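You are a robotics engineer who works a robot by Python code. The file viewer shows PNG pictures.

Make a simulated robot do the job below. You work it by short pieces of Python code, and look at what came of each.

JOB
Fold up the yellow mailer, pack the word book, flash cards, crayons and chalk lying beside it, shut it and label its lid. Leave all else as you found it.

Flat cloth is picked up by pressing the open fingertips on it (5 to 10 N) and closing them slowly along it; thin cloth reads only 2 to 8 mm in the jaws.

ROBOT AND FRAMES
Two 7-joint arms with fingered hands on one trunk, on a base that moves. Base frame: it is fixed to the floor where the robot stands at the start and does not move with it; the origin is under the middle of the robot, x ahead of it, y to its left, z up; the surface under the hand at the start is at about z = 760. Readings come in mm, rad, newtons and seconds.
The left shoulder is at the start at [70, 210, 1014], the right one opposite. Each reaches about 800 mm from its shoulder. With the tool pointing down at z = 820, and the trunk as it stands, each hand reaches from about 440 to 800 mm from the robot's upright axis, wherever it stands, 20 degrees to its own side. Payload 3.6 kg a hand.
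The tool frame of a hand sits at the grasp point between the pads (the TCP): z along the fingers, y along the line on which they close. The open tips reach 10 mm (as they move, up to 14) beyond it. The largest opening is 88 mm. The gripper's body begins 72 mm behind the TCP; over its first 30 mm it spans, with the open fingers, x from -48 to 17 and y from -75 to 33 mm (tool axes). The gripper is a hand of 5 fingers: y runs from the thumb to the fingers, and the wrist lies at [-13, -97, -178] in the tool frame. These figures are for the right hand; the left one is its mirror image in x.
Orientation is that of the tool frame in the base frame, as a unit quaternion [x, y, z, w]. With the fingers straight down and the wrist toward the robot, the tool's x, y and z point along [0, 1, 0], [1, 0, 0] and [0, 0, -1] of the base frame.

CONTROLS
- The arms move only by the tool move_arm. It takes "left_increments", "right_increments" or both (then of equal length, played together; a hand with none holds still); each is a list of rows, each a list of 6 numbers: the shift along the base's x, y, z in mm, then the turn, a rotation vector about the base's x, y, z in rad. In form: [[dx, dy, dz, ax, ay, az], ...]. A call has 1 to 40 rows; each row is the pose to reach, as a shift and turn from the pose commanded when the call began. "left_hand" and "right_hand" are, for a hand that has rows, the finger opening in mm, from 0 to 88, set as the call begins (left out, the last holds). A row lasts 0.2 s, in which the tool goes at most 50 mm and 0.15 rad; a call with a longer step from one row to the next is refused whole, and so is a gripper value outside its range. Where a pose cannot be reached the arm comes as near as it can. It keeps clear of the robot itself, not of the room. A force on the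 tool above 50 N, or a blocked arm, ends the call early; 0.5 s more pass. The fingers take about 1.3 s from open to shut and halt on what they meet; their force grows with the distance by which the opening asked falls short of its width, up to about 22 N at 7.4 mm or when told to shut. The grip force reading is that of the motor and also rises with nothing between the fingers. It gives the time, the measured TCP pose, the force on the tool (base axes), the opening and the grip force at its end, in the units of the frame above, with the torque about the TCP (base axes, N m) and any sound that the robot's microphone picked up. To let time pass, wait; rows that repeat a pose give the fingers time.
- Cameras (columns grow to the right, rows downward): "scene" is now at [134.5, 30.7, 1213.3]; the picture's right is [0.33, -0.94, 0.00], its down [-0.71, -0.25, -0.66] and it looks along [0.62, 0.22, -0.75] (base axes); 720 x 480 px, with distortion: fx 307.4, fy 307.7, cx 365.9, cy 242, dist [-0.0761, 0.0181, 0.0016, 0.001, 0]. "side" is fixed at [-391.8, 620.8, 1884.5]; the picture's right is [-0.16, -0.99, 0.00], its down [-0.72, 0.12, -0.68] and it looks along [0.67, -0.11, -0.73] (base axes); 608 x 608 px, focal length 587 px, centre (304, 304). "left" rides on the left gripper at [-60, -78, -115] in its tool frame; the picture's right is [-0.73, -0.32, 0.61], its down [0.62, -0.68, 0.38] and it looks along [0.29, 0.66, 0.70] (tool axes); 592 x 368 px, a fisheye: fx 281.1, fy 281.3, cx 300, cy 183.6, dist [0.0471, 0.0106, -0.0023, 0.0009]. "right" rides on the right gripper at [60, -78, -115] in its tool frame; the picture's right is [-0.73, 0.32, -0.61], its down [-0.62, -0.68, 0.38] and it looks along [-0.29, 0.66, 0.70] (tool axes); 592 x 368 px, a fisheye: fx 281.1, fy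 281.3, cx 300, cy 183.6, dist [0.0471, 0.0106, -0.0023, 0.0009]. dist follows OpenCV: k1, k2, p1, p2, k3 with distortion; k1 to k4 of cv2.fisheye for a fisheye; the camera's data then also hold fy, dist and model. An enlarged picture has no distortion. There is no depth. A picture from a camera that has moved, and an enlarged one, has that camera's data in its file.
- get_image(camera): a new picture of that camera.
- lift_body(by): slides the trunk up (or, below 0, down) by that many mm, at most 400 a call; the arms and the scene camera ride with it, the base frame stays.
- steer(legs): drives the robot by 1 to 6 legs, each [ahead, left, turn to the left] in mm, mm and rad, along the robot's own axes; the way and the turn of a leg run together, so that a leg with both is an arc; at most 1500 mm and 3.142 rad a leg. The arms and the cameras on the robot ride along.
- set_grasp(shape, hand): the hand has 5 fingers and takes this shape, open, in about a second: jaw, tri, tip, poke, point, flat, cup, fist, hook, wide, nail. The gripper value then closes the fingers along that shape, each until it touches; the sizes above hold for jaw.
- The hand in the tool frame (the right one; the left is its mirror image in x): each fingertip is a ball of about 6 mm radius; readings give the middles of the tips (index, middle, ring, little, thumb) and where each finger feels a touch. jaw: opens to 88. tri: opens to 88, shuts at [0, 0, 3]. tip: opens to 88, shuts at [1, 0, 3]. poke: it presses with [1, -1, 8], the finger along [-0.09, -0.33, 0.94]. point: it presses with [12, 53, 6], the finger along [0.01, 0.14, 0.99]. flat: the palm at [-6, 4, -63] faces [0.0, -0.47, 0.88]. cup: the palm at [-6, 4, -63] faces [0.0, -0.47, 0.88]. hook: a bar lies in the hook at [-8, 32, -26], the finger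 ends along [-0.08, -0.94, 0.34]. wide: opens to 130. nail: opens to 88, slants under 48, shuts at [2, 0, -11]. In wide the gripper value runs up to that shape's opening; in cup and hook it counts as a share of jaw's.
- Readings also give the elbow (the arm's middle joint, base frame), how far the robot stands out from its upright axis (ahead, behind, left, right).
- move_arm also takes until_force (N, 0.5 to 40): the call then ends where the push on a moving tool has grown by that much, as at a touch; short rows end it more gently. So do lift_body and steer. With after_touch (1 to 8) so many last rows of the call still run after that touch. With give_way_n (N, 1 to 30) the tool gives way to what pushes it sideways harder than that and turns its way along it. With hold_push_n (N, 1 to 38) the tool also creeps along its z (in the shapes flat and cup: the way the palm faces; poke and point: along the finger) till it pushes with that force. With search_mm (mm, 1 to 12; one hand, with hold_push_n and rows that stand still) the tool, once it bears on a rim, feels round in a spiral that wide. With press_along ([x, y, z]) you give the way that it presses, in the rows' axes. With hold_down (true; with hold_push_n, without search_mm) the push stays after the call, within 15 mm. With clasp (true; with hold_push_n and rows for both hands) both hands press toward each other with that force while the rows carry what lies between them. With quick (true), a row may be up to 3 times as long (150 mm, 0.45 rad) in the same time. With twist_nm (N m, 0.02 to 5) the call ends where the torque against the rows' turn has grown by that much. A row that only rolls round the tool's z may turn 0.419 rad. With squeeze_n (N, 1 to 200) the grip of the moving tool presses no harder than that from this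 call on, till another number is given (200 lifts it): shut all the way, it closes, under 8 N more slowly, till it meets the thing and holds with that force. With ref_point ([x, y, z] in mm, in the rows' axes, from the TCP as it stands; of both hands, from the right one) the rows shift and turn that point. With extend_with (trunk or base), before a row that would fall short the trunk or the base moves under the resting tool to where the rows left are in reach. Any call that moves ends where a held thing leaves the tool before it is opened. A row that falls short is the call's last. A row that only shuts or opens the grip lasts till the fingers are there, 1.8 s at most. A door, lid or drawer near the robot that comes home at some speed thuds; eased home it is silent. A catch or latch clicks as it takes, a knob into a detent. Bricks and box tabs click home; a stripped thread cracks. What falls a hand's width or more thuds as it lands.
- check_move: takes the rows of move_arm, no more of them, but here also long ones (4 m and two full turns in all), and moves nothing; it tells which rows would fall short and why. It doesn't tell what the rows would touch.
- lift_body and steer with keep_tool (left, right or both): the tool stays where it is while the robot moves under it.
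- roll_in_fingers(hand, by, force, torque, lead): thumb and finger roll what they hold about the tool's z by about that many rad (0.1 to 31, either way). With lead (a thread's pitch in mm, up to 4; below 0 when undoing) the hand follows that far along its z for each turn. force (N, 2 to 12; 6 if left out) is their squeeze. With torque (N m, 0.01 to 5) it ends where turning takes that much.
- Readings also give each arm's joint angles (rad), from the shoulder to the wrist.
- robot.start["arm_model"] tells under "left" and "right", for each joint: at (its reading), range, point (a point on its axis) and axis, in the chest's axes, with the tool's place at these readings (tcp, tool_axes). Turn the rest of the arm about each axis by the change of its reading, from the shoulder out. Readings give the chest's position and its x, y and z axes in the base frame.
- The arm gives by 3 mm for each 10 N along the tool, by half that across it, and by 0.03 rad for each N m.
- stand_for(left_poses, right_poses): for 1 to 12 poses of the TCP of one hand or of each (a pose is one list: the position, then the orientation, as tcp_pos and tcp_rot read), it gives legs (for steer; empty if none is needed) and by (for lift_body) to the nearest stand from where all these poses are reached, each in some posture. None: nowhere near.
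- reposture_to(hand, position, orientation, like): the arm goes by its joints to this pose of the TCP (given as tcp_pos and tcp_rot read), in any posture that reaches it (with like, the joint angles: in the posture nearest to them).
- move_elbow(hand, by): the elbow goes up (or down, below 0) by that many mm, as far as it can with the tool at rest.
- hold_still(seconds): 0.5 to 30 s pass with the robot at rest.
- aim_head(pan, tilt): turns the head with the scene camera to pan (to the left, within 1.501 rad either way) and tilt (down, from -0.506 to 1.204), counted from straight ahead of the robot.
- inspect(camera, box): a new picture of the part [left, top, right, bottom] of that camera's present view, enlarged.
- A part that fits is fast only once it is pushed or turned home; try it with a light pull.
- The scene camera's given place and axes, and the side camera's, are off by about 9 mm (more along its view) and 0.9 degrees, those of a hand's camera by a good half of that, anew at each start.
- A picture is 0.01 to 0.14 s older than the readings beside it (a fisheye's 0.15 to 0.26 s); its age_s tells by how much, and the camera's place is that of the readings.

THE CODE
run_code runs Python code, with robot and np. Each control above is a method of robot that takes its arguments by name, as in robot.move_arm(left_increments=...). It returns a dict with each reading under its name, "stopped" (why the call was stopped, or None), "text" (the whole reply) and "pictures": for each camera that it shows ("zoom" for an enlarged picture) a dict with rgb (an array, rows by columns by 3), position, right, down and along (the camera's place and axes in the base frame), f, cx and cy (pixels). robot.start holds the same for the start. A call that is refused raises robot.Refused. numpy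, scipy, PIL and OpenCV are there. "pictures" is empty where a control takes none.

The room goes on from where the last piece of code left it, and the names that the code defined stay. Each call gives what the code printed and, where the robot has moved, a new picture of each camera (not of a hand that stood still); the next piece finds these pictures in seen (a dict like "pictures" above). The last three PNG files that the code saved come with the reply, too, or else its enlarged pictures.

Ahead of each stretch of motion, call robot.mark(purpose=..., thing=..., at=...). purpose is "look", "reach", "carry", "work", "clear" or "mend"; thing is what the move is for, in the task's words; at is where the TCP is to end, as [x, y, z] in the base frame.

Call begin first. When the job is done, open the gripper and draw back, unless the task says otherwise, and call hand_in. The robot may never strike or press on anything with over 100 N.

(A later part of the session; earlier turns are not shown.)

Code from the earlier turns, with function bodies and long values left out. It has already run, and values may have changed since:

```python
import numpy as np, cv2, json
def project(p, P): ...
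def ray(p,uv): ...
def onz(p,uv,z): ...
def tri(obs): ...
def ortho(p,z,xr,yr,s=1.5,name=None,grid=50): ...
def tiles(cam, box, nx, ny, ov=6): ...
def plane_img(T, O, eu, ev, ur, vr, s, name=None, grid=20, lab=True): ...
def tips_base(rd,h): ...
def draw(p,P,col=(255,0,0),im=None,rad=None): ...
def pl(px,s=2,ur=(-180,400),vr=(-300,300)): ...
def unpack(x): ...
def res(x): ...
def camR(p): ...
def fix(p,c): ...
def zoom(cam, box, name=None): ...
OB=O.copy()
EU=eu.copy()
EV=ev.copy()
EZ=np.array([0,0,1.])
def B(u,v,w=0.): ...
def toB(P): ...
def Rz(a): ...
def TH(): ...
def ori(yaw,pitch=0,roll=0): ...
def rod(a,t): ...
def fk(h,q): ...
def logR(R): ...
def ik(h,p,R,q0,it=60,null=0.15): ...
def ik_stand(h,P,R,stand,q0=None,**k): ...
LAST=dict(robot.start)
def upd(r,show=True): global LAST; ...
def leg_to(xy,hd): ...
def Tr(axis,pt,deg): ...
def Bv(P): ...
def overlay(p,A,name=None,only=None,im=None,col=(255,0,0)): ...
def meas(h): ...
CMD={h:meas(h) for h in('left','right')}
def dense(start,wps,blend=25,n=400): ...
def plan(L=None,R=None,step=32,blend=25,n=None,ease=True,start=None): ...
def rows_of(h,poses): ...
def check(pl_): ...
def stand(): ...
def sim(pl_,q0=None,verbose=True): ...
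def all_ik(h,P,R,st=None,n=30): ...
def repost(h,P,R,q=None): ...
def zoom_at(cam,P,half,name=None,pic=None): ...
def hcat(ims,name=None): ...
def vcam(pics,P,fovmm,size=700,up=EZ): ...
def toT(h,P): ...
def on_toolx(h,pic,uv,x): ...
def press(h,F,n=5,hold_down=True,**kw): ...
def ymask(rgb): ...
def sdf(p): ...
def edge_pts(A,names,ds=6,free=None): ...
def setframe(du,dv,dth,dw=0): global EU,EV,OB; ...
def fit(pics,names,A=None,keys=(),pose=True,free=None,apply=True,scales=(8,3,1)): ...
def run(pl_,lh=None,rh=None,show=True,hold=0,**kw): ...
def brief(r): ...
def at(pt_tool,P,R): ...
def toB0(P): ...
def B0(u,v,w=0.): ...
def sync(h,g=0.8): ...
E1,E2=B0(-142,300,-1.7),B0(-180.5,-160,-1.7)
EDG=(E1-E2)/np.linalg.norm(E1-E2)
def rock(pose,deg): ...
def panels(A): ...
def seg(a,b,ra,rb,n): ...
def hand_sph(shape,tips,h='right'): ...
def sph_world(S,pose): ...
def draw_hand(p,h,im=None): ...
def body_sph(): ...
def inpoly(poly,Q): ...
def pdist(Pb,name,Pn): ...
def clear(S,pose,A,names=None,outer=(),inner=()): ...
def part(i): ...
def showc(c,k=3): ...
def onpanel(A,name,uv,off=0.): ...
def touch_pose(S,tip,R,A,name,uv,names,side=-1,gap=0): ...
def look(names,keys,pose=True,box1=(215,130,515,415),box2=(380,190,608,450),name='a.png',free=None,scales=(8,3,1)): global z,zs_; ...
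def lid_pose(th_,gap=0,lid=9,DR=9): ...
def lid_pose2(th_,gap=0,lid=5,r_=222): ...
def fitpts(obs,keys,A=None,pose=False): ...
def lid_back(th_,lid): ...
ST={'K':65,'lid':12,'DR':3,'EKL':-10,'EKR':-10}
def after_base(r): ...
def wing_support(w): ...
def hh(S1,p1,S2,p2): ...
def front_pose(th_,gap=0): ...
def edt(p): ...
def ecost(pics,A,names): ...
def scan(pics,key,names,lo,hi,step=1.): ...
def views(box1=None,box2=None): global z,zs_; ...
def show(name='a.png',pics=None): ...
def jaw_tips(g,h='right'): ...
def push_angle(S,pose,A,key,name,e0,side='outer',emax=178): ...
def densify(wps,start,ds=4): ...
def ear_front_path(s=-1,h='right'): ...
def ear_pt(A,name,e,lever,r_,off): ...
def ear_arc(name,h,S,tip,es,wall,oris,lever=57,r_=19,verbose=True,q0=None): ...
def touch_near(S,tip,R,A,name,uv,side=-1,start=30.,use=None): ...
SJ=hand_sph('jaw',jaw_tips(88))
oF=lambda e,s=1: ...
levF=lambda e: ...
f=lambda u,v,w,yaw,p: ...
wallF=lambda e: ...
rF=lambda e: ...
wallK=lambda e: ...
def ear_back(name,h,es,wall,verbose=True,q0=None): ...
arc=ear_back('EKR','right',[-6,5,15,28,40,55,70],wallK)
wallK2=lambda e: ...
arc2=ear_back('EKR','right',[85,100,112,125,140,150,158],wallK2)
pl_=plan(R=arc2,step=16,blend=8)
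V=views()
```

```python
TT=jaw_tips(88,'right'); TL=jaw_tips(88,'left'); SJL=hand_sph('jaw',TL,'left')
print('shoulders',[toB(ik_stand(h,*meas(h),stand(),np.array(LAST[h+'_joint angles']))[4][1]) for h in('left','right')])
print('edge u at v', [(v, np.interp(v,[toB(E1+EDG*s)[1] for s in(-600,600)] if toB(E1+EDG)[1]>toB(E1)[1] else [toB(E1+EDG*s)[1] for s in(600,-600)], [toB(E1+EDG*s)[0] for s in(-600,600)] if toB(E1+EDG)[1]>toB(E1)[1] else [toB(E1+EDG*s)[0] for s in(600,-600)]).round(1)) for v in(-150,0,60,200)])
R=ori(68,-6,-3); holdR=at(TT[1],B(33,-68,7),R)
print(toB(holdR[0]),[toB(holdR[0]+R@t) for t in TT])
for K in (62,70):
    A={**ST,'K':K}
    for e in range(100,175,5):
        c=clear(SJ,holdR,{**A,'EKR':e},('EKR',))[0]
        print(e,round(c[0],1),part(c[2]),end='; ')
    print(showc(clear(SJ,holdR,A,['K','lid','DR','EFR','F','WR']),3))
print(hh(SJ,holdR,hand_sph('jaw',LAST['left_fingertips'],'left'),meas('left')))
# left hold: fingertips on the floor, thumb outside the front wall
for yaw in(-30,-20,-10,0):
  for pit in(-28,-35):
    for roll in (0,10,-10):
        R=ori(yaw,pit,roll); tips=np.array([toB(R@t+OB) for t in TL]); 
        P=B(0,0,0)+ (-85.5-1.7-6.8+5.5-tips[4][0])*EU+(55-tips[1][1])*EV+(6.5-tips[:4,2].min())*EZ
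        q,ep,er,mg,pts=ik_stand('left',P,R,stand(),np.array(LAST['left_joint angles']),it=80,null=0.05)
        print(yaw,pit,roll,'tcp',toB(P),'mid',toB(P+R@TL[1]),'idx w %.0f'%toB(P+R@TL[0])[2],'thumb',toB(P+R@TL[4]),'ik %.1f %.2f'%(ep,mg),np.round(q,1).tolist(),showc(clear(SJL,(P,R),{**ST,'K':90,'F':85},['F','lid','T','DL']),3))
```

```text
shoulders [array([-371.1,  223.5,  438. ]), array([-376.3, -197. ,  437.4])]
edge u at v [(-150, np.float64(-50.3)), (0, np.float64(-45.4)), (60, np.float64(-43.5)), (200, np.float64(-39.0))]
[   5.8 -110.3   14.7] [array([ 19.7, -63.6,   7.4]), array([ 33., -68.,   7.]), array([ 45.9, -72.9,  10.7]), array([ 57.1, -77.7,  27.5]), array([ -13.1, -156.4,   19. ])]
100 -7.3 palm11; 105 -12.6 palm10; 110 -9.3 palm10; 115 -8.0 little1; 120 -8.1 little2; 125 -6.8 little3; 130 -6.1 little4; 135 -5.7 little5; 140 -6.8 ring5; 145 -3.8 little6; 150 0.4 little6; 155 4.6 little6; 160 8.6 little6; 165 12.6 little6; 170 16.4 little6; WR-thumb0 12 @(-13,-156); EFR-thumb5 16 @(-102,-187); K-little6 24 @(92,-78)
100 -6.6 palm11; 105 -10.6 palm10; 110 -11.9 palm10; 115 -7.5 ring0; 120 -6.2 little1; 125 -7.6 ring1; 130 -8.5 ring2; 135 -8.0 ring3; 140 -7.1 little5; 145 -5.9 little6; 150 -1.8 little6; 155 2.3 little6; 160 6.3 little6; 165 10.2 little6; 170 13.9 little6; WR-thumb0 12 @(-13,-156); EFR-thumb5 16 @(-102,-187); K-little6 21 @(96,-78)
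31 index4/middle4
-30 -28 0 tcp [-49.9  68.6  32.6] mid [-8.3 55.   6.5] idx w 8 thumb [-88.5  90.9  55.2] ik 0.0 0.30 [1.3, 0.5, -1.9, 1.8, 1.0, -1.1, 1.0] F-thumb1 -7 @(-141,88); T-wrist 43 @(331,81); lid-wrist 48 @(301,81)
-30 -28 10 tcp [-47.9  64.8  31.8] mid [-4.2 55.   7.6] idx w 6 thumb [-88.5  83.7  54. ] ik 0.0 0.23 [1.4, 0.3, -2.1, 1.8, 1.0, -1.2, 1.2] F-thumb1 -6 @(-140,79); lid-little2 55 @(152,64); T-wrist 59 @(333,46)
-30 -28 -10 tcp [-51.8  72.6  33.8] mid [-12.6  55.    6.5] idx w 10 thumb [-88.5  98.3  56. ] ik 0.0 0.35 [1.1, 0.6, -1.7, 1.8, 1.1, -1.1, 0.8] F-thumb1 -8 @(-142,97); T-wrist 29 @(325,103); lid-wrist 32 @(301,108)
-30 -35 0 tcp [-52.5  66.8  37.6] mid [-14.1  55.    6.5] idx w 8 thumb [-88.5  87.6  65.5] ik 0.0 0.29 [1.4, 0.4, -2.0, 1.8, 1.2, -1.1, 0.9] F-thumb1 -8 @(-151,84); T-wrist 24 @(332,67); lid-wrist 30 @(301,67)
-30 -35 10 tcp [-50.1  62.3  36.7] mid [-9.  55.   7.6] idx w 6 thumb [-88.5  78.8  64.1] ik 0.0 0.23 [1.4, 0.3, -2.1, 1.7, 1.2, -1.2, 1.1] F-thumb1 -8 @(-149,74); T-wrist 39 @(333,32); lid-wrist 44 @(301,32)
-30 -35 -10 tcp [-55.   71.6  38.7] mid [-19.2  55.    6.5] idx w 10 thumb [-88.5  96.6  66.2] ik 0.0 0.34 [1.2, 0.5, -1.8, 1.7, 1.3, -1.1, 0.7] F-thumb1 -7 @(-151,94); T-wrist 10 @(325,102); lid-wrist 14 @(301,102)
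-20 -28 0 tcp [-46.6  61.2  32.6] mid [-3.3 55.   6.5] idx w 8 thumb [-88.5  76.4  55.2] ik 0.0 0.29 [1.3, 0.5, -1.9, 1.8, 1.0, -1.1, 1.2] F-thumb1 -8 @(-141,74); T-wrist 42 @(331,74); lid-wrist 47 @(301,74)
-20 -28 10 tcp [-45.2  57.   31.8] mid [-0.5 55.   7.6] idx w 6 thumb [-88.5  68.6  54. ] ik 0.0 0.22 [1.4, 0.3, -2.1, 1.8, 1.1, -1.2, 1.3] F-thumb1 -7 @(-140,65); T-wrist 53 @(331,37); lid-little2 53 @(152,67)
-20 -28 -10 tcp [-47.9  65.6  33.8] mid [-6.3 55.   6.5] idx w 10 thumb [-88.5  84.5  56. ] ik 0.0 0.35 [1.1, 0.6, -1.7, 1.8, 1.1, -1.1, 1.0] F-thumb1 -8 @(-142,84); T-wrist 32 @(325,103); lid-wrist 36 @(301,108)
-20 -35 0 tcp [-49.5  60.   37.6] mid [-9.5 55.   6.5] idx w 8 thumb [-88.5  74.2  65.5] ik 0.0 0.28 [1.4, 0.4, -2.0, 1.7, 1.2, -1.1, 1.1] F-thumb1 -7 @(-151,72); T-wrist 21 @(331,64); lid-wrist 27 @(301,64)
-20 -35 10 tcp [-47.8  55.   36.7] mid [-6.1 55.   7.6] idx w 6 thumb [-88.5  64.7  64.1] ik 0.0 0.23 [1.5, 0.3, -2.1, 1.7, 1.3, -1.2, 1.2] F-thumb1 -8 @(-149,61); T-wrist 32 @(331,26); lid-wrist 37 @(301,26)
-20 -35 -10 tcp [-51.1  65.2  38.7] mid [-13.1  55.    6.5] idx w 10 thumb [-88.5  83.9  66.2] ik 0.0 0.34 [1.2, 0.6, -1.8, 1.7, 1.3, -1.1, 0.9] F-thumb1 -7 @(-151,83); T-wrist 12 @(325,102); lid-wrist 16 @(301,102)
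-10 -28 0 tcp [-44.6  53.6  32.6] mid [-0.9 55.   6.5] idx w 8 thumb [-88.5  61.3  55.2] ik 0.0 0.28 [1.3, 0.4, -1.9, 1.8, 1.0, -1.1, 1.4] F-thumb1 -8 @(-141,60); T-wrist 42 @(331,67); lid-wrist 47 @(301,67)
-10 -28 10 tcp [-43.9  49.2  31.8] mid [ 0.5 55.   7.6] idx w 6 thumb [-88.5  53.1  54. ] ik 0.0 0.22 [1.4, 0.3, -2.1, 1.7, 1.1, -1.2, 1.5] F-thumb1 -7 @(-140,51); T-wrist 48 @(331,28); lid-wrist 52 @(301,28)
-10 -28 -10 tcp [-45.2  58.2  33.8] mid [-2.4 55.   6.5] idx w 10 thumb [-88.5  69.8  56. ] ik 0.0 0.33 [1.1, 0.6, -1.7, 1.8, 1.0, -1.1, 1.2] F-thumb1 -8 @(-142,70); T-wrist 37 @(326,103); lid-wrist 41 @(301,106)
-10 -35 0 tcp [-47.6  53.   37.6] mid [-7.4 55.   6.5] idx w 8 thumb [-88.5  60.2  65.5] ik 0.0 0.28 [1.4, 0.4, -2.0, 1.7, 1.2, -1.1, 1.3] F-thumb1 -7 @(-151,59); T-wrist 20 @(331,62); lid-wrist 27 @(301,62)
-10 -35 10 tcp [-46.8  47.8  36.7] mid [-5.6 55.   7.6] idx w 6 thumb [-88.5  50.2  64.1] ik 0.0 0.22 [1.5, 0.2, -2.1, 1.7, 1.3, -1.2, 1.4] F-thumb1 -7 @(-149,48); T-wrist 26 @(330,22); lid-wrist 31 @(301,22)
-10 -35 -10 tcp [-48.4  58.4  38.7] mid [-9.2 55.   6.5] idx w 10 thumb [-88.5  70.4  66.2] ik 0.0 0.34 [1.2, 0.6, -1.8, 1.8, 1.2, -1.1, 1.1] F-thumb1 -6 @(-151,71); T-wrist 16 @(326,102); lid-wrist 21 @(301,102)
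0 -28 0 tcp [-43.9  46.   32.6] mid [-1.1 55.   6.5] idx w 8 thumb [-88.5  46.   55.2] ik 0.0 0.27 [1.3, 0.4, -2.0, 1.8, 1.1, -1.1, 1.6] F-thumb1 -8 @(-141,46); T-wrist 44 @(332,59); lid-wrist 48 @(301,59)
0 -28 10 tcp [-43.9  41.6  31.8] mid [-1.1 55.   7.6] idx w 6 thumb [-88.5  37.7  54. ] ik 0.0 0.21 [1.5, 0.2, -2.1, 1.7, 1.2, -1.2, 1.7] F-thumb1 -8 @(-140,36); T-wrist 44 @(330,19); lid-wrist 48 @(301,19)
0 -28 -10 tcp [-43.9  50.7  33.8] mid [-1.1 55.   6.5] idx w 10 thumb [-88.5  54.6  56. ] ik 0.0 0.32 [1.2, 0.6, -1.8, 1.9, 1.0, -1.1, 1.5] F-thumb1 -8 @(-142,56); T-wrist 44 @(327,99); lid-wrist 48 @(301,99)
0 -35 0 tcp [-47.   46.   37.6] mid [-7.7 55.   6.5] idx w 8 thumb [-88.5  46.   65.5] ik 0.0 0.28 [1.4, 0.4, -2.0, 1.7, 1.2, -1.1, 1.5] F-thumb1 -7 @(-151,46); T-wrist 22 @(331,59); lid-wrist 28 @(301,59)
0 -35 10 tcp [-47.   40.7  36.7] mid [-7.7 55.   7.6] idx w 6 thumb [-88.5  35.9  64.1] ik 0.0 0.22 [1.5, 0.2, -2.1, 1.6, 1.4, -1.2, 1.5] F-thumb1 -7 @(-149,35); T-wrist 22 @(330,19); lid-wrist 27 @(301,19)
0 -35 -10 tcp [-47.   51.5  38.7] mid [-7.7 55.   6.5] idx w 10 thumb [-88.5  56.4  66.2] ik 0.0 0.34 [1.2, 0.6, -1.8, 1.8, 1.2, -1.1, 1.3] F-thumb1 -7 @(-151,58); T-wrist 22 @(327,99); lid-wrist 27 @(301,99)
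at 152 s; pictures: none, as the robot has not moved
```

```python
T50=jaw_tips(50,'right'); S50=hand_sph('jaw',T50,'right')
q0=np.array(LAST['right_joint angles'])
def tryik(h,ps,q=None,dz=0):
    cp,hd=stand(); q=np.array(LAST[h+'_joint angles']) if q is None else q
    q,ep,er,mg,pts=ik_stand(h,*ps,(cp+[0,0,dz],hd),q,it=100,null=0.05)
    return q,'e%.0f/%.2f m%.2f %s'%(ep,er,mg,np.round(q,1).tolist())
for dz in (0,-60):
  for yaw in (25,45,60,75,90):
    for pit in (30,40,50,60):
        R=ori(yaw,pit,0); ps=at(T50[1],B(-35,-262,-9),R)
        print(dz,yaw,pit,tryik('right',ps,dz=dz)[1])
print('pinch')
for yaw in (70,80,90):
    for pit in (0,15,30):
        print(yaw,pit,tryik('right',(B(-7,-116,25),ori(yaw,pit)))[1],tryik('right',(B(-7,-150,110),ori(yaw,pit+15)))[1])
print(np.round(body_sph(),0).tolist())
print([ (j['range']) for j in robot.start['arm_model']['right']['joints']] if 'joints' in robot.start['arm_model']['right'] else robot.start['arm_model']['right'].keys())
```

```text
0 25 30 e0/0.00 m0.66 [-0.5, 0.9, -0.3, 1.8, 0.1, 0.1, 0.6]
0 25 40 e0/0.00 m0.69 [-0.5, 0.8, -0.3, 1.7, 0.3, 0.4, 0.3]
0 25 50 e0/0.00 m0.74 [-0.4, 0.8, -0.4, 1.5, 0.4, 0.7, 0.2]
0 25 60 e0/0.00 m0.46 [-0.3, 0.7, -0.5, 1.3, 0.4, 0.9, 0.2]
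0 45 30 e0/0.00 m0.86 [0.5, 1.2, -1.5, 1.6, 0.7, 0.6, 0.2]
0 45 40 e0/0.00 m0.60 [0.4, 1.2, -1.5, 1.4, 0.7, 0.8, 0.2]
0 45 50 e0/0.00 m0.38 [0.3, 1.0, -1.4, 1.3, 0.7, 1.0, 0.2]
0 45 60 e0/0.00 m0.18 [0.1, 0.9, -1.0, 1.0, 0.4, 1.2, 0.4]
0 60 30 e0/0.00 m0.68 [0.6, 1.2, -1.6, 1.4, 0.3, 0.7, 0.6]
0 60 40 e0/0.00 m0.43 [0.5, 1.1, -1.6, 1.2, 0.3, 1.0, 0.5]
0 60 50 e0/0.00 m0.19 [0.4, 1.0, -1.3, 1.0, 0.3, 1.2, 0.5]
0 60 60 e6/0.02 m0.00 [0.2, 0.8, -0.9, 0.8, 0.0, 1.4, 0.6]
0 75 30 e0/0.00 m0.19 [0.1, 0.8, -0.4, 1.2, 2.2, -1.2, -1.9]
0 75 40 e0/0.00 m0.03 [0.2, 0.8, -0.5, 1.0, 2.4, -1.4, -2.1]
0 75 50 e45/0.24 m0.00 [0.5, 0.9, -1.2, 0.8, 2.9, -1.4, -2.4]
0 75 60 e56/0.33 m0.00 [0.4, 0.9, -1.1, 0.9, 2.9, -1.4, -2.5]
0 90 30 e0/0.00 m0.00 [0.5, 0.9, -0.9, 0.9, 2.4, -1.4, -2.1]
0 90 40 e13/0.05 m0.00 [0.7, 0.9, -1.4, 0.9, 2.9, -1.4, -2.4]
0 90 50 e30/0.15 m0.00 [0.5, 0.9, -1.3, 0.9, 2.9, -1.4, -2.4]
0 90 60 e49/0.24 m0.00 [0.4, 0.9, -1.1, 1.0, 2.9, -1.4, -2.4]
-60 25 30 e0/0.00 m0.50 [-0.6, 1.0, -0.1, 2.0, -0.1, -0.0, 0.8]
-60 25 40 e0/0.00 m0.54 [-0.6, 0.8, -0.1, 1.9, 0.1, 0.2, 0.5]
-60 25 50 e0/0.00 m0.61 [-0.5, 0.8, -0.2, 1.8, 0.4, 0.5, 0.2]
-60 25 60 e0/0.00 m0.62 [-0.4, 0.8, -0.4, 1.6, 0.5, 0.8, 0.1]
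-60 45 30 e0/0.00 m0.69 [0.6, 1.4, -1.5, 1.8, 0.7, 0.5, 0.2]
-60 45 40 e0/0.00 m0.70 [0.5, 1.3, -1.5, 1.7, 0.8, 0.7, 0.2]
-60 45 50 e0/0.00 m0.46 [0.4, 1.2, -1.5, 1.5, 0.8, 1.0, 0.2]
-60 45 60 e0/0.00 m0.28 [0.2, 1.1, -1.2, 1.4, 0.6, 1.1, 0.2]
-60 60 30 e0/0.00 m0.40 [-0.3, 0.8, 0.1, 1.6, 2.0, -1.0, -1.6]
-60 60 40 e0/0.00 m0.53 [0.6, 1.3, -1.6, 1.5, 0.3, 0.9, 0.5]
-60 60 50 e0/0.00 m0.31 [0.5, 1.2, -1.5, 1.3, 0.4, 1.1, 0.5]
-60 60 60 e0/0.00 m0.11 [0.3, 1.0, -1.1, 1.1, 0.3, 1.3, 0.6]
-60 75 30 e0/0.00 m0.23 [-0.0, 1.0, -0.3, 1.4, 2.2, -1.2, -1.8]
-60 75 40 e0/0.00 m0.10 [0.0, 0.9, -0.3, 1.3, 2.4, -1.3, -1.9]
-60 75 50 e0/0.00 m0.00 [0.1, 0.9, -0.5, 1.1, 2.7, -1.4, -2.1]
-60 75 60 e14/0.09 m0.00 [0.1, 0.9, -0.7, 1.1, 2.9, -1.4, -2.3]
-60 90 30 e0/0.00 m0.06 [0.4, 1.0, -0.8, 1.2, 2.4, -1.4, -2.0]
-60 90 40 e3/0.01 m0.00 [0.7, 1.0, -1.4, 1.0, 2.9, -1.4, -2.3]
-60 90 50 e36/0.22 m0.00 [0.7, 1.0, -1.5, 1.1, 2.9, -1.4, -2.4]
-60 90 60 e44/0.29 m0.00 [0.5, 1.0, -1.3, 1.1, 2.9, -1.4, -2.4]
pinch
70 0 e0/0.00 m0.72 [0.9, 0.9, -1.4, 1.8, 1.3, -0.7, -0.4] e0/0.00 m0.59 [0.8, 1.1, -1.3, 1.9, 1.8, -0.6, -0.9]
70 15 e0/0.00 m0.77 [0.7, 0.9, -1.3, 1.7, 1.7, -0.5, -1.0] e0/0.00 m0.67 [0.2, 1.0, -0.6, 1.8, 2.0, -0.7, -1.3]
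70 30 e0/0.00 m0.67 [0.2, 0.7, -0.6, 1.6, 1.9, -0.7, -1.4] e0/0.00 m0.40 [-0.0, 0.7, -0.2, 1.7, 2.1, -1.0, -1.5]
80 0 e0/0.00 m0.68 [0.9, 0.9, -1.4, 1.7, 1.5, -0.7, -0.7] e0/0.00 m0.64 [0.8, 1.1, -1.2, 1.8, 1.9, -0.8, -1.1]
80 15 e0/0.00 m0.72 [0.6, 0.9, -1.2, 1.6, 1.9, -0.7, -1.2] e0/0.00 m0.46 [0.3, 0.9, -0.6, 1.7, 2.1, -1.0, -1.4]
80 30 e0/0.00 m0.47 [0.3, 0.7, -0.7, 1.5, 2.0, -0.9, -1.5] e0/0.00 m0.27 [0.2, 0.7, -0.3, 1.6, 2.2, -1.1, -1.6]
90 0 e0/0.00 m0.58 [0.9, 0.8, -1.4, 1.7, 1.7, -0.8, -1.0] e0/0.00 m0.46 [0.8, 1.0, -1.1, 1.7, 2.0, -1.0, -1.3]
90 15 e0/0.00 m0.52 [0.7, 0.8, -1.1, 1.5, 1.9, -0.9, -1.4] e0/0.00 m0.31 [0.5, 0.9, -0.8, 1.6, 2.2, -1.1, -1.5]
90 30 e0/0.00 m0.33 [0.4, 0.7, -0.8, 1.4, 2.1, -1.1, -1.7] e0/0.00 m0.15 [0.4, 0.8, -0.6, 1.4, 2.3, -1.3, -1.7]
[[2.0, 20.0, -60.0, 13.0], [1.0, 6.0, -70.0, 14.0], [-0.0, -9.0, -80.0, 16.0], [-2.0, -24.0, -90.0, 17.0], [-3.0, -38.0, -100.0, 18.0], [-14.0, 20.0, -60.0, 13.0], [-14.0, 6.0, -70.0, 14.0], [-14.0, -9.0, -80.0, 16.0], [-13.0, -24.0, -90.0, 17.0], [-13.0, -38.0, -100.0, 18.0], [-33.0, 20.0, -60.0, 13.0], [-31.0, 6.0, -70.0, 14.0], [-30.0, -9.0, -80.0, 16.0], [-28.0, -24.0, -90.0, 17.0], [-26.0, -38.0, -100.0, 18.0], [-13.0, -56.0, -123.0, 35.0], [-13.0, -72.0, -145.0, 38.0], [-13.0, -97.0, -178.0, 48.0], [64.0, -86.0, -124.0, 20.0], [35.0, -80.0, -135.0, 12.0]]
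dict_keys(['at', 'range', 'point', 'axis', 'slides', 'tcp', 'tool_axes'])
at 152 s; pictures: none, as the robot has not moved
```

```python
def wing_pose(h,S,tip,R,A,lever,u0,gap=0):
    n='R' if h=='right' else 'L'; s=-1 if h=='right' else 1
    return touch_pose(S,tip,R,A,'I'+n,(u0,s*(200+lever)),('I'+n,'S'+n,'W'+n),side=-1,gap=gap)
def cnormal(S,ps,A,c):
    d,n,i,near=c; Pn=panels(A); M=Pn[n][1]; Q=M[:3,:3]@np.array([near[0],near[1],-0.85])+M[:3,3]
    Pb=toB(sph_world(S,ps))[i]; v=Q-Pb; v/=np.linalg.norm(v); return v,M[:3,2]@v
A0={**ST,'K':78,'F':84,'EKR':88}
for o in [(10,0,50),(20,10,45),(30,15,45),(40,20,40),(50,25,30),(60,30,20),(30,15,55),(40,10,55)]:
    R=ori(*o); A={**A0,'WR':0}
    for lv in (68,60):
        ps,c=wing_pose('right',S50,T50[0],R,A,lv,-35)
        v,k=cnormal(S50,ps,A,c[0])
        print(o,lv,'tip',toB(ps[0]+R@T50[0]),showc(c,1),'normal',np.round(v,2).tolist(),'maxu %.0f'%(toB(sph_world(S50,ps))[:,0]+S50[:,3]).max(),tryik('right',ps)[1])
```

```text
(10, 0, 50) 68 tip [ -35. -268.  -18.] IR-index4 0 @(-28,-276) normal [-0.48, 0.58, 0.66] maxu -7 e0/0.00 m0.51 [-0.2, 0.8, -0.1, 1.4, 2.0, -0.9, -0.6]
(10, 0, 50) 60 tip [ -35.  -260.   -23.7] IR-index3 0 @(-22,-273) normal [0.0, 0.8, 0.6] maxu -7 e0/0.00 m0.53 [-0.2, 0.8, -0.1, 1.4, 2.0, -0.9, -0.6]
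(20, 10, 45) 68 tip [ -35.  -268.   -21.6] IR-index4 0 @(-28,-276) normal [-0.32, 0.43, 0.84] maxu -8 e0/0.00 m0.50 [-0.2, 0.7, -0.1, 1.4, 2.0, -0.9, -0.7]
(20, 10, 45) 60 tip [ -35.  -260.   -28.4] IR-index3 0 @(-27,-275) normal [-0.46, 0.29, 0.84] maxu -8 e0/0.00 m0.51 [-0.2, 0.7, -0.1, 1.4, 1.9, -0.9, -0.7]
(30, 15, 45) 68 tip [ -35. -268.  -22.] IR-index4 0 @(-28,-276) normal [-0.38, 0.33, 0.86] maxu -4 e0/0.00 m0.37 [-0.1, 0.7, -0.1, 1.3, 2.0, -1.0, -0.9]
(30, 15, 45) 60 tip [ -35.  -260.   -28.9] IR-index3 0 @(-23,-273) normal [0.0, 0.51, 0.86] maxu -4 e0/0.00 m0.38 [-0.1, 0.7, -0.1, 1.3, 2.0, -1.0, -0.9]
(40, 20, 40) 68 tip [ -35.  -268.   -24.9] IR-index3 0 @(-28,-276) normal [-0.54, 0.83, 0.16] maxu 2 e0/0.00 m0.30 [-0.0, 0.7, -0.2, 1.2, 2.1, -1.1, -1.1]
(40, 20, 40) 60 tip [ -35.  -260.   -34.7] IR-index2 0 @(-28,-276) normal [-0.51, 0.66, 0.56] maxu 2 e0/0.00 m0.31 [-0.0, 0.7, -0.2, 1.2, 2.1, -1.1, -1.1]
(50, 25, 30) 68 tip [ -35.  -268.   -33.5] IR-index3 0 @(-28,-276) normal [-0.23, 0.45, 0.86] maxu 6 e0/0.00 m0.26 [0.0, 0.7, -0.2, 1.1, 2.1, -1.2, -1.4]
(50, 25, 30) 60 tip [ -35.  -260.   -41.3] IR-index2 0 @(-28,-276) normal [-0.18, 0.25, 0.95] maxu 6 e0/0.00 m0.27 [0.0, 0.7, -0.2, 1.1, 2.1, -1.1, -1.4]
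(60, 30, 20) 68 tip [ -35.  -268.   -38.3] IR-index2 0 @(-30,-276) normal [0.0, 0.93, 0.38] maxu 8 e0/0.00 m0.18 [0.1, 0.7, -0.3, 1.0, 2.2, -1.2, -1.7]
(60, 30, 20) 60 tip [ -35.  -260.   -45.4] IR-index1 0 @(-32,-276) normal [0.0, 0.86, 0.51] maxu 8 e0/0.00 m0.18 [0.1, 0.7, -0.3, 1.0, 2.2, -1.2, -1.7]
(30, 15, 55) 68 tip [ -35.  -268.   -17.4] IR-index4 0 @(-28,-276) normal [-0.52, 0.59, 0.62] maxu -4 e0/0.00 m0.25 [-0.0, 0.7, -0.2, 1.1, 2.1, -1.2, -0.9]
(30, 15, 55) 60 tip [ -35. -260.  -22.] IR-index3 0 @(-21,-273) normal [0.0, 0.86, 0.51] maxu -4 e0/0.00 m0.26 [-0.0, 0.7, -0.2, 1.1, 2.1, -1.2, -0.9]
(40, 10, 55) 68 tip [ -35.  -268.   -18.9] IR-index4 0 @(-20,-273) normal [0.0, 0.53, 0.85] maxu 8 e0/0.00 m0.09 [0.3, 0.8, -0.6, 0.9, 2.3, -1.3, -1.0]
(40, 10, 55) 60 tip [ -35.  -260.   -25.4] IR-index3 0 @(-16,-273) normal [0.0, 0.3, 0.95] maxu 8 e0/0.00 m0.10 [0.3, 0.8, -0.6, 0.9, 2.3, -1.3, -1.0]
at 152 s; pictures: none, as the robot has not moved
```

```python
holdR=at(TT[1],B(36,-70,7),ori(68,-5,-3))
for F in(58,70,80,88): print(F,showc(clear(SJ,holdR,{**ST,'F':F},['EFR','F','WR','K']),3))
RL=ori(-28,-25,0)
def lpose(F,wmid=6.5,vmid=42,gap=0.):
    u=-70.
    while True:
        ps=at(TL[1],B(u,vmid,wmid),RL); c=clear(SJL,ps,{**ST,'F':F},('F',))
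        # walk the thumb in from outside
        if c[0][0]<gap+0.2 or u>10: return ps,c,u
        u+=0.5
for F in(58,70,83,86,90):
    ps,c,u=lpose(F); print(F,u,toB(ps[0]),'thumb',toB(ps[0]+RL@TL[4]),showc(c,1))
for u in(-70,-60,-55,-50): print(u,showc(clear(SJL,at(TL[1],B(u,42,9),RL),ST,('F','EFL')),2))
```

```text
58 WR-thumb0 10 @(-10,-159); EFR-thumb5 18 @(-100,-187); K-little6 19 @(96,-80)
70 WR-thumb0 10 @(-10,-159); EFR-thumb6 13 @(-132,-187); K-little6 19 @(96,-80)
80 EFR-thumb5 8 @(-134,-187); WR-thumb0 10 @(-10,-159); K-little6 19 @(96,-80)
88 EFR-thumb5 8 @(-135,-185); WR-thumb0 10 @(-10,-159); K-little6 19 @(96,-80)
58 -70.0 [-113.1   54.7   30.3] thumb [-153.5   76.2   50.6] F-index6 -3 @(-84,30)
70 -70.0 [-113.1   54.7   30.3] thumb [-153.5   76.2   50.6] F-index6 -4 @(-85,30)
83 -70.0 [-113.1   54.7   30.3] thumb [-153.5   76.2   50.6] F-index6 -6 @(-85,30)
86 -70.0 [-113.1   54.7   30.3] thumb [-153.5   76.2   50.6] F-palm0 -7 @(-152,33)
90 -70.0 [-113.1   54.7   30.3] thumb [-153.5   76.2   50.6] F-palm0 -12 @(-152,33)
-70 F-index6 -1 @(-86,30); EFL-thumb2 45 @(-150,116)
-60 F-index6 7 @(-81,30); EFL-thumb1 40 @(-150,116)
-55 F-thumb2 6 @(-152,71); EFL-thumb1 38 @(-150,116)
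-50 F-thumb2 2 @(-152,71); EFL-thumb1 36 @(-150,116)
at 152 s; pictures: none, as the robot has not moved
```

```python
def lpose(F,wmid=6.5,vmid=42,gap=0.):
    u=-56.
    while True:
        ps=at(TL[1],B(u,vmid,wmid),RL); c=clear(SJL,ps,{**ST,'F':F},('F',))
        if c[0][0]<gap+0.2 or u>10: return ps,c,u
        u+=0.5
for F in(58,70,83,86,90):
    ps,c,u=lpose(F); print(F,u,toB(ps[0]),'thumb',toB(ps[0]+RL@TL[4]),showc(c,1))
sync('right',0.5)
up=(holdR[0]+EZ*2.5,holdR[1])
pl_=plan(R=[up],step=8); sim(pl_)
robot.mark(purpose='reach',thing='floor of the mailer (hold it down)',at=holdR[0].tolist())
r=run(pl_,rh=88)
r=press('right',10,n=4,press_along=[0,0,-1])
print(LAST['text'][:1200])
```

```text
58 -49.5 [-92.6  54.7  30.3] thumb [-133.    76.2   50.6] F-thumb2 0 @(-152,71)
70 -39.0 [-82.1  54.7  30.3] thumb [-122.5   76.2   50.6] F-thumb3 0 @(-152,68)
83 -25.5 [-68.6  54.7  30.3] thumb [-109.    76.2   50.6] F-thumb3 0 @(-152,68)
86 -21.5 [-64.6  54.7  30.3] thumb [-105.    76.2   50.6] F-thumb3 -0 @(-152,68)
90 -16.5 [-59.6  54.7  30.3] thumb [-100.    76.2   50.6] F-thumb3 -0 @(-152,68)
sim right rows 8 bad [] min margin 0.65 at 7 q [0.86, 0.81, -1.4, 1.75, 1.14, -0.76, -0.3] elbow [-199.3 -401.9  290.2]
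t=154.4 stop=None
 left B[ 4.4 30.9  9.4] F[ 1.   0.9 20.9] gap 65.7 gf 0.0 q[0.7, 0.52, -1.16, 1.57, 1.25, -0.95, -0.72]
 right B[   6.9 -112.    16. ] F[-0.9 -0.5 -0.1] gap 82.8 gf 0.0 q[0.96, 0.82, -1.54, 1.76, 1.15, -0.69, -0.25]
 {'left_still pressing with': 22, 'left_touch': [None, [6.6, 40.2, 10.1], None, None, [-2.6, -44.7, 9.2]], 'right_touch': [None, None, None, [-40.2, 52.1, -12.5], None]}
   right off target [-1.9  0.4 -0.4] rot 0.005
t=155.4 stop=None
 left B[ 4.2 30.9  9.5] F[ 2.1  2.  20.9] gap 66.8 gf 0.1 q[0.7, 0.52, -1.16, 1.57, 1.25, -0.95, -0.72]
 right B[   8.4 -110.7   12.9] F[-2.7 -0.9 10.6] gap 82.2 gf 0.0 q[0.95, 0.82, -1.54, 1.74, 1.15, -0.67, -0.26]
 {'left_mean force': [0.7, 2.07, 20.91], 'left_still pressing with': 22, 'left_touch': [None, [6.8, 39.9, 10.3], None, None, [-3.2, -44.8, 9.2]], 'right_mean force': [-0.94, -1.2, 5.21], 'right_still pressing with': 10, 'right_touch': [None, [-5.0, 51.5, 9.4], None, [-40.0, 53.6, -13.7], None]}
clock: 155.4
left_tcp_pos: [365.0, -1.8, 771.7]
left_tcp_rot: [0.985, 0.172, 0.004, 0.005]
left_force: [1.5, 2.5, 20.9]
left_mean force: [0.7, 2.07, 20.91]
left_still pressing with: 22
left_ft_torque: [0.19, 0.0, -0.03]
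left_finger_gap: 66.8
left_grip_force: 0.1
left_shape: jaw
left_fingertips: [[-5.9, 38.7, 3.0], [10.3, 39.2, 3.2], [23.0, 39.0, -0.1], [34.6, 38.6, -12.8], [-0.1, -38.4, 3.1]]
left_touch: [-, [6.8, 39.9, 10.3], -, -, [-3.2, -44.8, 9.2]]
left_joint angles: [0.7, 0.518, -1.155, 1.567, 1.253, -0.946, -0.723]
left_elbow: [100.8, 254.1, 993.5]
right_tcp_pos: [408.3, -136.7, 775.1]
right_tcp_rot: [0.053, 0.998, -0.038, 0.028]
right_force: [-2.3, -1.6, 10.6]
right_mean force: [-0.94, -1.2, 5.21]
right_still pressing with: 10
right_ft_torque: [0.52, -0.1, 0.02]
right_finger_gap: 82.2
right_grip_force: 0.0
right_shape: jaw
right_fingertips: [[5.0, 50.4, 1.4], [-10.2, 49.3, 3.4], [-23.3, 50.0, 0.5], [-36.3, 48.0, -16.2], [-0.6, -50.3, 1.0]]
right_touch: [-, [-5.0, 51.5, 9.4], -, [-40.0, 53.6, -13.7], -]
right_joint angles: [0.951, 0.815, -1.538, 1.745, 1.152, -0.672, -0.265]
right_elbow: [300.3, -473.4, 1067.4]
right joints allow a turn about the tool's z of: [1.222, -2.793]
at 155 s; pictures: scene, right, side
```

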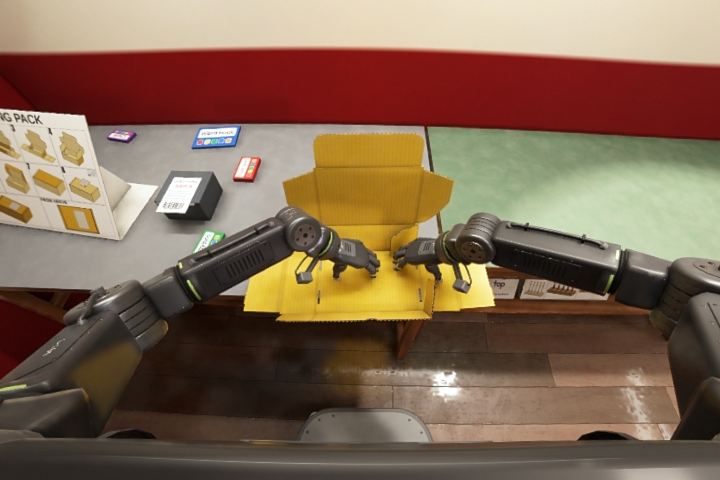

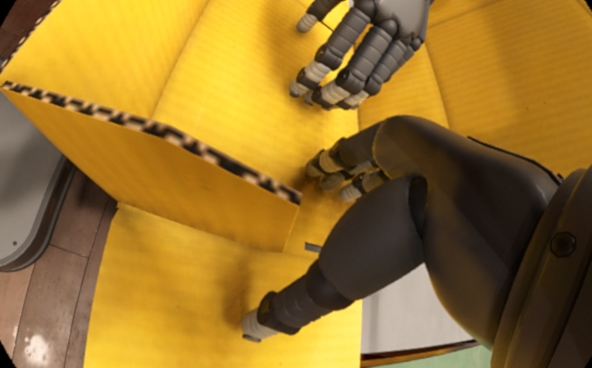

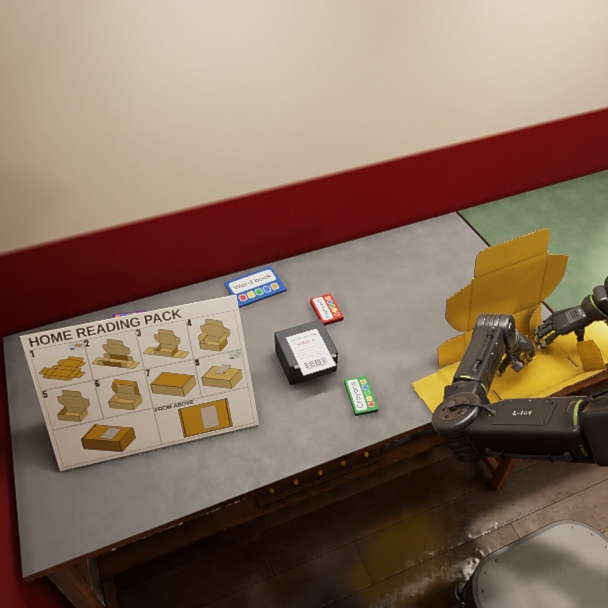

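```python
def pathcheck(h,poses,S,A,names=None,other=True,every=1,k=1):
    o='left' if h=='right' else 'right'; So=hand_sph(LAST[o+'_shape'],LAST[o+'_fingertips'],o) if other else None
    for i,ps in enumerate(poses):
        if i%every and i!=len(poses)-1: continue
        Ai=A(i) if callable(A) else A
        print(i,toB(ps[0]),showc(clear(S,ps,Ai,names),k),('| '+hh(S,ps,So,meas(o))) if other else '')
p,R=meas('left'); CMD['left']=(p-EZ*6,CMD['left'][1])
fin=lpose(83)[0]; RLm=ori(-50,-17,0)
wps=[(B(2,33,28),ori(-82,-2)),(B(-55,52,64),RLm),(B(-98,55,62),RL),(B(-100,55,34),RL),(fin[0]+EZ*2.5,RL)]
pl_=plan(L=wps,step=24,blend=12); sim(pl_)
pathcheck('left',pl_['left'],SJL,ST,k=2)
```

```text
sim left rows 20 bad [] min margin 0.25 at 14 q [1.29, 0.49, -1.93, 1.92, 0.94, -1.12, 1.16] elbow [-101.9  339.9  348.8]
0 [ 3.4 31.6 11.8] floor-middle6 3 @(17,-17); WL-thumb0 31 @(-1,118) | 26 middle4/index4
1 [ 1.8 32.8 24.1] floor-middle6 14 @(17,-15); WL-thumb0 36 @(-5,118) | 29 middle4/index3
2 [-3.4 34.8 31.4] floor-middle6 19 @(15,-12); WL-thumb0 41 @(-13,118) | 32 middle4/index3
3 [-10.4  37.1  35.8] floor-middle6 22 @(11,-8); WL-thumb0 44 @(-23,118) | 36 middle4/index3
4 [-17.4  39.5  40.2] floor-middle6 25 @(7,-4); WL-thumb0 49 @(-33,118) | 41 middle4/index3
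5 [-24.4  41.8  44.7] floor-middle6 28 @(3,0); F-thumb0 48 @(-103,88) | 46 middle4/index3
6 [-31.4  44.1  49.1] floor-middle6 31 @(-2,5); F-thumb0 43 @(-114,88) | 52 middle4/index3
7 [-38.4  46.5  53.5] floor-middle6 33 @(-6,10); F-thumb0 38 @(-124,89) | 58 middle4/index2
8 [-45.4  48.8  58. ] F-thumb0 33 @(-134,89); floor-middle6 36 @(-11,15) | 64 middle4/index2
9 [-52.5  51.1  62.3] F-thumb0 28 @(-144,89); EFL-thumb0 37 @(-144,116) | 70 middle4/index2
10 [-60.1  52.4  63.8] F-thumb0 21 @(-152,88); EFL-thumb0 32 @(-150,116) | 76 middle4/index2
11 [-68.   52.9  63.4] F-thumb0 14 @(-152,86); EFL-thumb0 30 @(-150,116) | 81 middle4/index2
12 [-76.   53.5  63. ] F-thumb0 10 @(-152,83); EFL-thumb0 30 @(-150,116) | 87 middle3/index2
13 [-84.   54.   62.7] F-thumb0 11 @(-152,81); EFL-thumb0 33 @(-150,116) | 93 middle3/index2
14 [-91.9  54.6  62.3] F-thumb0 16 @(-152,78); floor-middle6 33 @(-49,39) | 99 index3/index2
15 [-98.1  55.   55.6] F-thumb0 18 @(-152,77); floor-middle6 26 @(-55,42) | 102 index3/index2
16 [-97.7  55.   38.2] floor-middle6 8 @(-55,42); F-thumb2 9 @(-152,71) | 100 index3/index3
17 [-86.5  54.9  33.5] F-thumb1 -2 @(-152,74); floor-middle6 4 @(-43,42) | 93 index3/index3
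18 [-75.3  54.8  33.1] F-thumb1 -4 @(-148,74); floor-middle6 3 @(-32,42) | 87 index3/index3
19 [-68.6  54.7  32.8] F-thumb0 -7 @(-139,76); floor-middle6 3 @(-25,42) | 84 index3/index3
at 155 s; pictures: none, as the robot has not moved
```

```python
pl_=plan(L=wps,step=20,blend=12)
robot.mark(purpose='work',thing='front wall of the mailer (stand it up and hold the floor)',at=fin[0].tolist())
r=run(pl_,lh=88)
V=views(); ST['F']=83; ST['EKR']=150; scan(V,'F',['F','EFL'],60,100); scan(V,'EFR',['EFR'],60,110); scan(V,'K',['K','lid','T','DL','DR'],45,100); show()
```

```text
t=160.8 stop=None
 left B[-71.3  56.7  31.3] F[-6.1 -0.  11.4] gap 81.1 gf 0.0 q[1.12, 0.53, -1.76, 1.93, 0.86, -1.24, 1.07]
 right B[   9.2 -111.6   14.6] F[ 3.1 -0.4  8.5] gap 83.3 gf 0.0 q[0.95, 0.82, -1.54, 1.74, 1.16, -0.67, -0.27]
 {'left_touch': [None, None, None, None, [-1.2, -41.4, -24.5]], 'right_still pressing with': 10, 'right_touch': [None, [-5.7, 52.9, 9.1], None, [-40.1, 54.1, -14.9], [16.4, -29.4, -56.8]]}
   left off target [-2.6  2.  -1.6] rot 0.006
F 78.0 cost 1.45 (median 2.56)
EFR 82.0 cost 0.98 (median 1.90)
K 63.0 cost 1.87 (median 2.83)
{'K': 63.0, 'lid': 10.1, 'DR': 4.0, 'EKL': -7.6, 'EKR': 150, 'DL': 1.7, 'F': 78.0, 'EFR': 82.0, 'EFL': -2.0}
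at 161 s; pictures: scene, left, side, a.png
```

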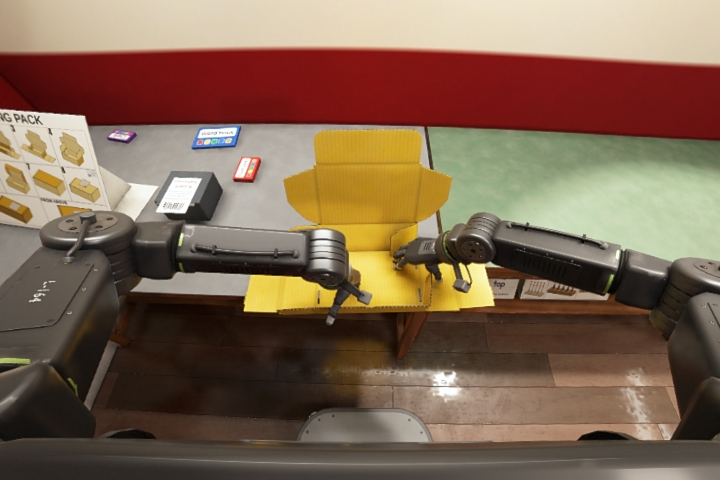

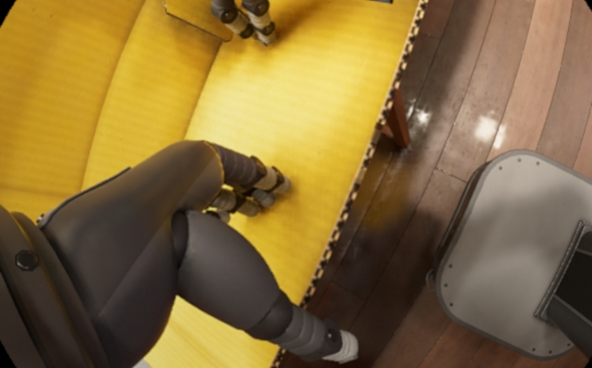

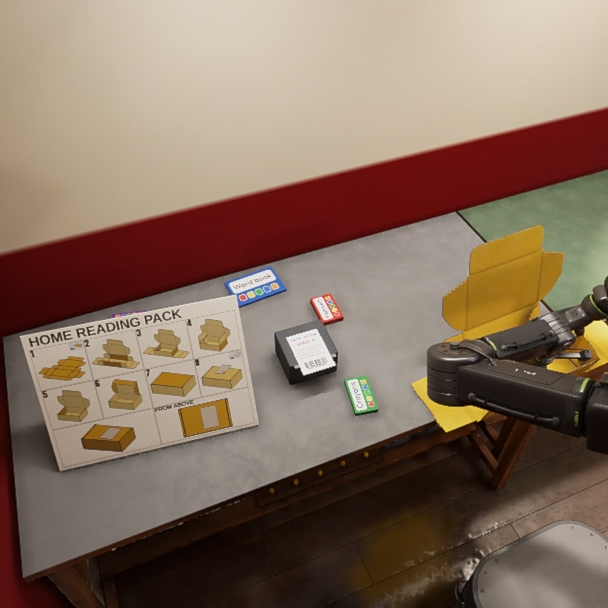

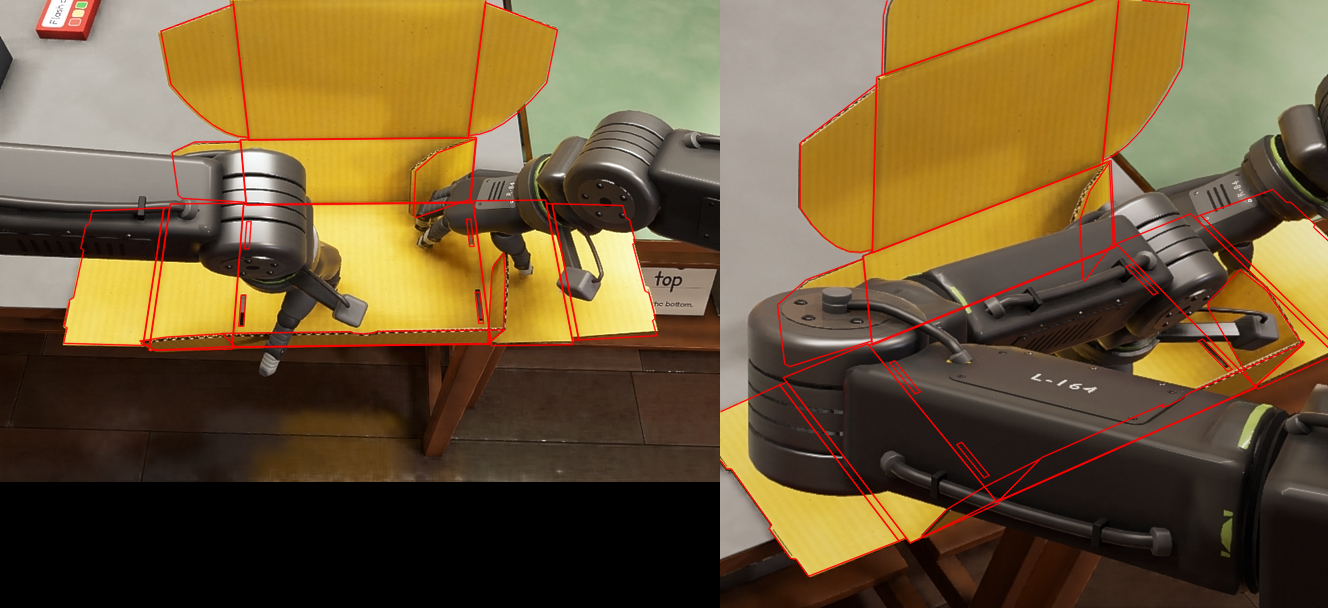

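```python
p,R=meas('right'); piv=p+R@np.array([-5.7,52.9,9.1]); print(toB(piv))
c0,R0=CMD['right']; print(toB(c0),toB(p))
pv=c0+R0@np.array([-5.7,52.9,9.1])
ps=[(pv+Rz(np.radians(a))@(c0-pv),Rz(np.radians(a))@R0) for a in (3,7,11,14,15)]
pl_={'right':ps}; sim(pl_)
print(showc(clear(SJ,ps[-1],{**ST,'F':86},['EFR','F','K','lid','DR']),3))
robot.mark(purpose='mend',thing='front-right ear (swing the holding hand out of its way)',at=ps[-1][0].tolist())
r=run(pl_,hold_push_n=10,press_along=[0,0,-1],hold_down=True)
V=views(); scan(V,'F',['F','EFL'],60,100); scan(V,'EFR',['EFR'],60,110); show()
```

```text
[ 34.8 -65.7   2.2]
[   8.9 -110.7    9.7] [   9.2 -111.6   14.6]
sim right rows 5 bad [] min margin 0.62 at 4 q [0.93, 0.75, -1.45, 1.59, 1.45, -0.8, -0.79] elbow [-182.2 -388.9  295.7]
K-little6 17 @(92,-71); EFR-thumb6 20 @(-134,-187); lid-palm10 43 @(152,-94)
t=162.5 stop=None
 left B[-69.   56.1  30.8] F[-0.5 -1.1  5.3] gap 76.7 gf 0.1 q[1.12, 0.54, -1.76, 1.94, 0.85, -1.24, 1.08]
 right B[  22.6 -115.5   13. ] F[ 0.9 -0.2 10.5] gap 83.3 gf 0.0 q[0.99, 0.78, -1.53, 1.61, 1.5, -0.73, -0.79]
 {'left_touch': [None, [6.6, 50.9, 10.0], None, None, [1.1, -35.3, -29.6]], 'right_still pressing with': 10, 'right_touch': [None, [-5.1, 52.9, 8.7], None, [-39.8, 52.7, -14.0], None]}
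   right off target [1.1 0.2 3.3] rot 0.022
F 84.0 cost 1.41 (median 2.44)
EFR 78.0 cost 0.98 (median 1.98)
{'K': 63.0, 'lid': 10.1, 'DR': 4.0, 'EKL': -7.6, 'EKR': 150, 'DL': 1.7, 'F': 84.0, 'EFR': 78.0, 'EFL': -2.0}
at 163 s; pictures: scene, right, left, side, a.png
```

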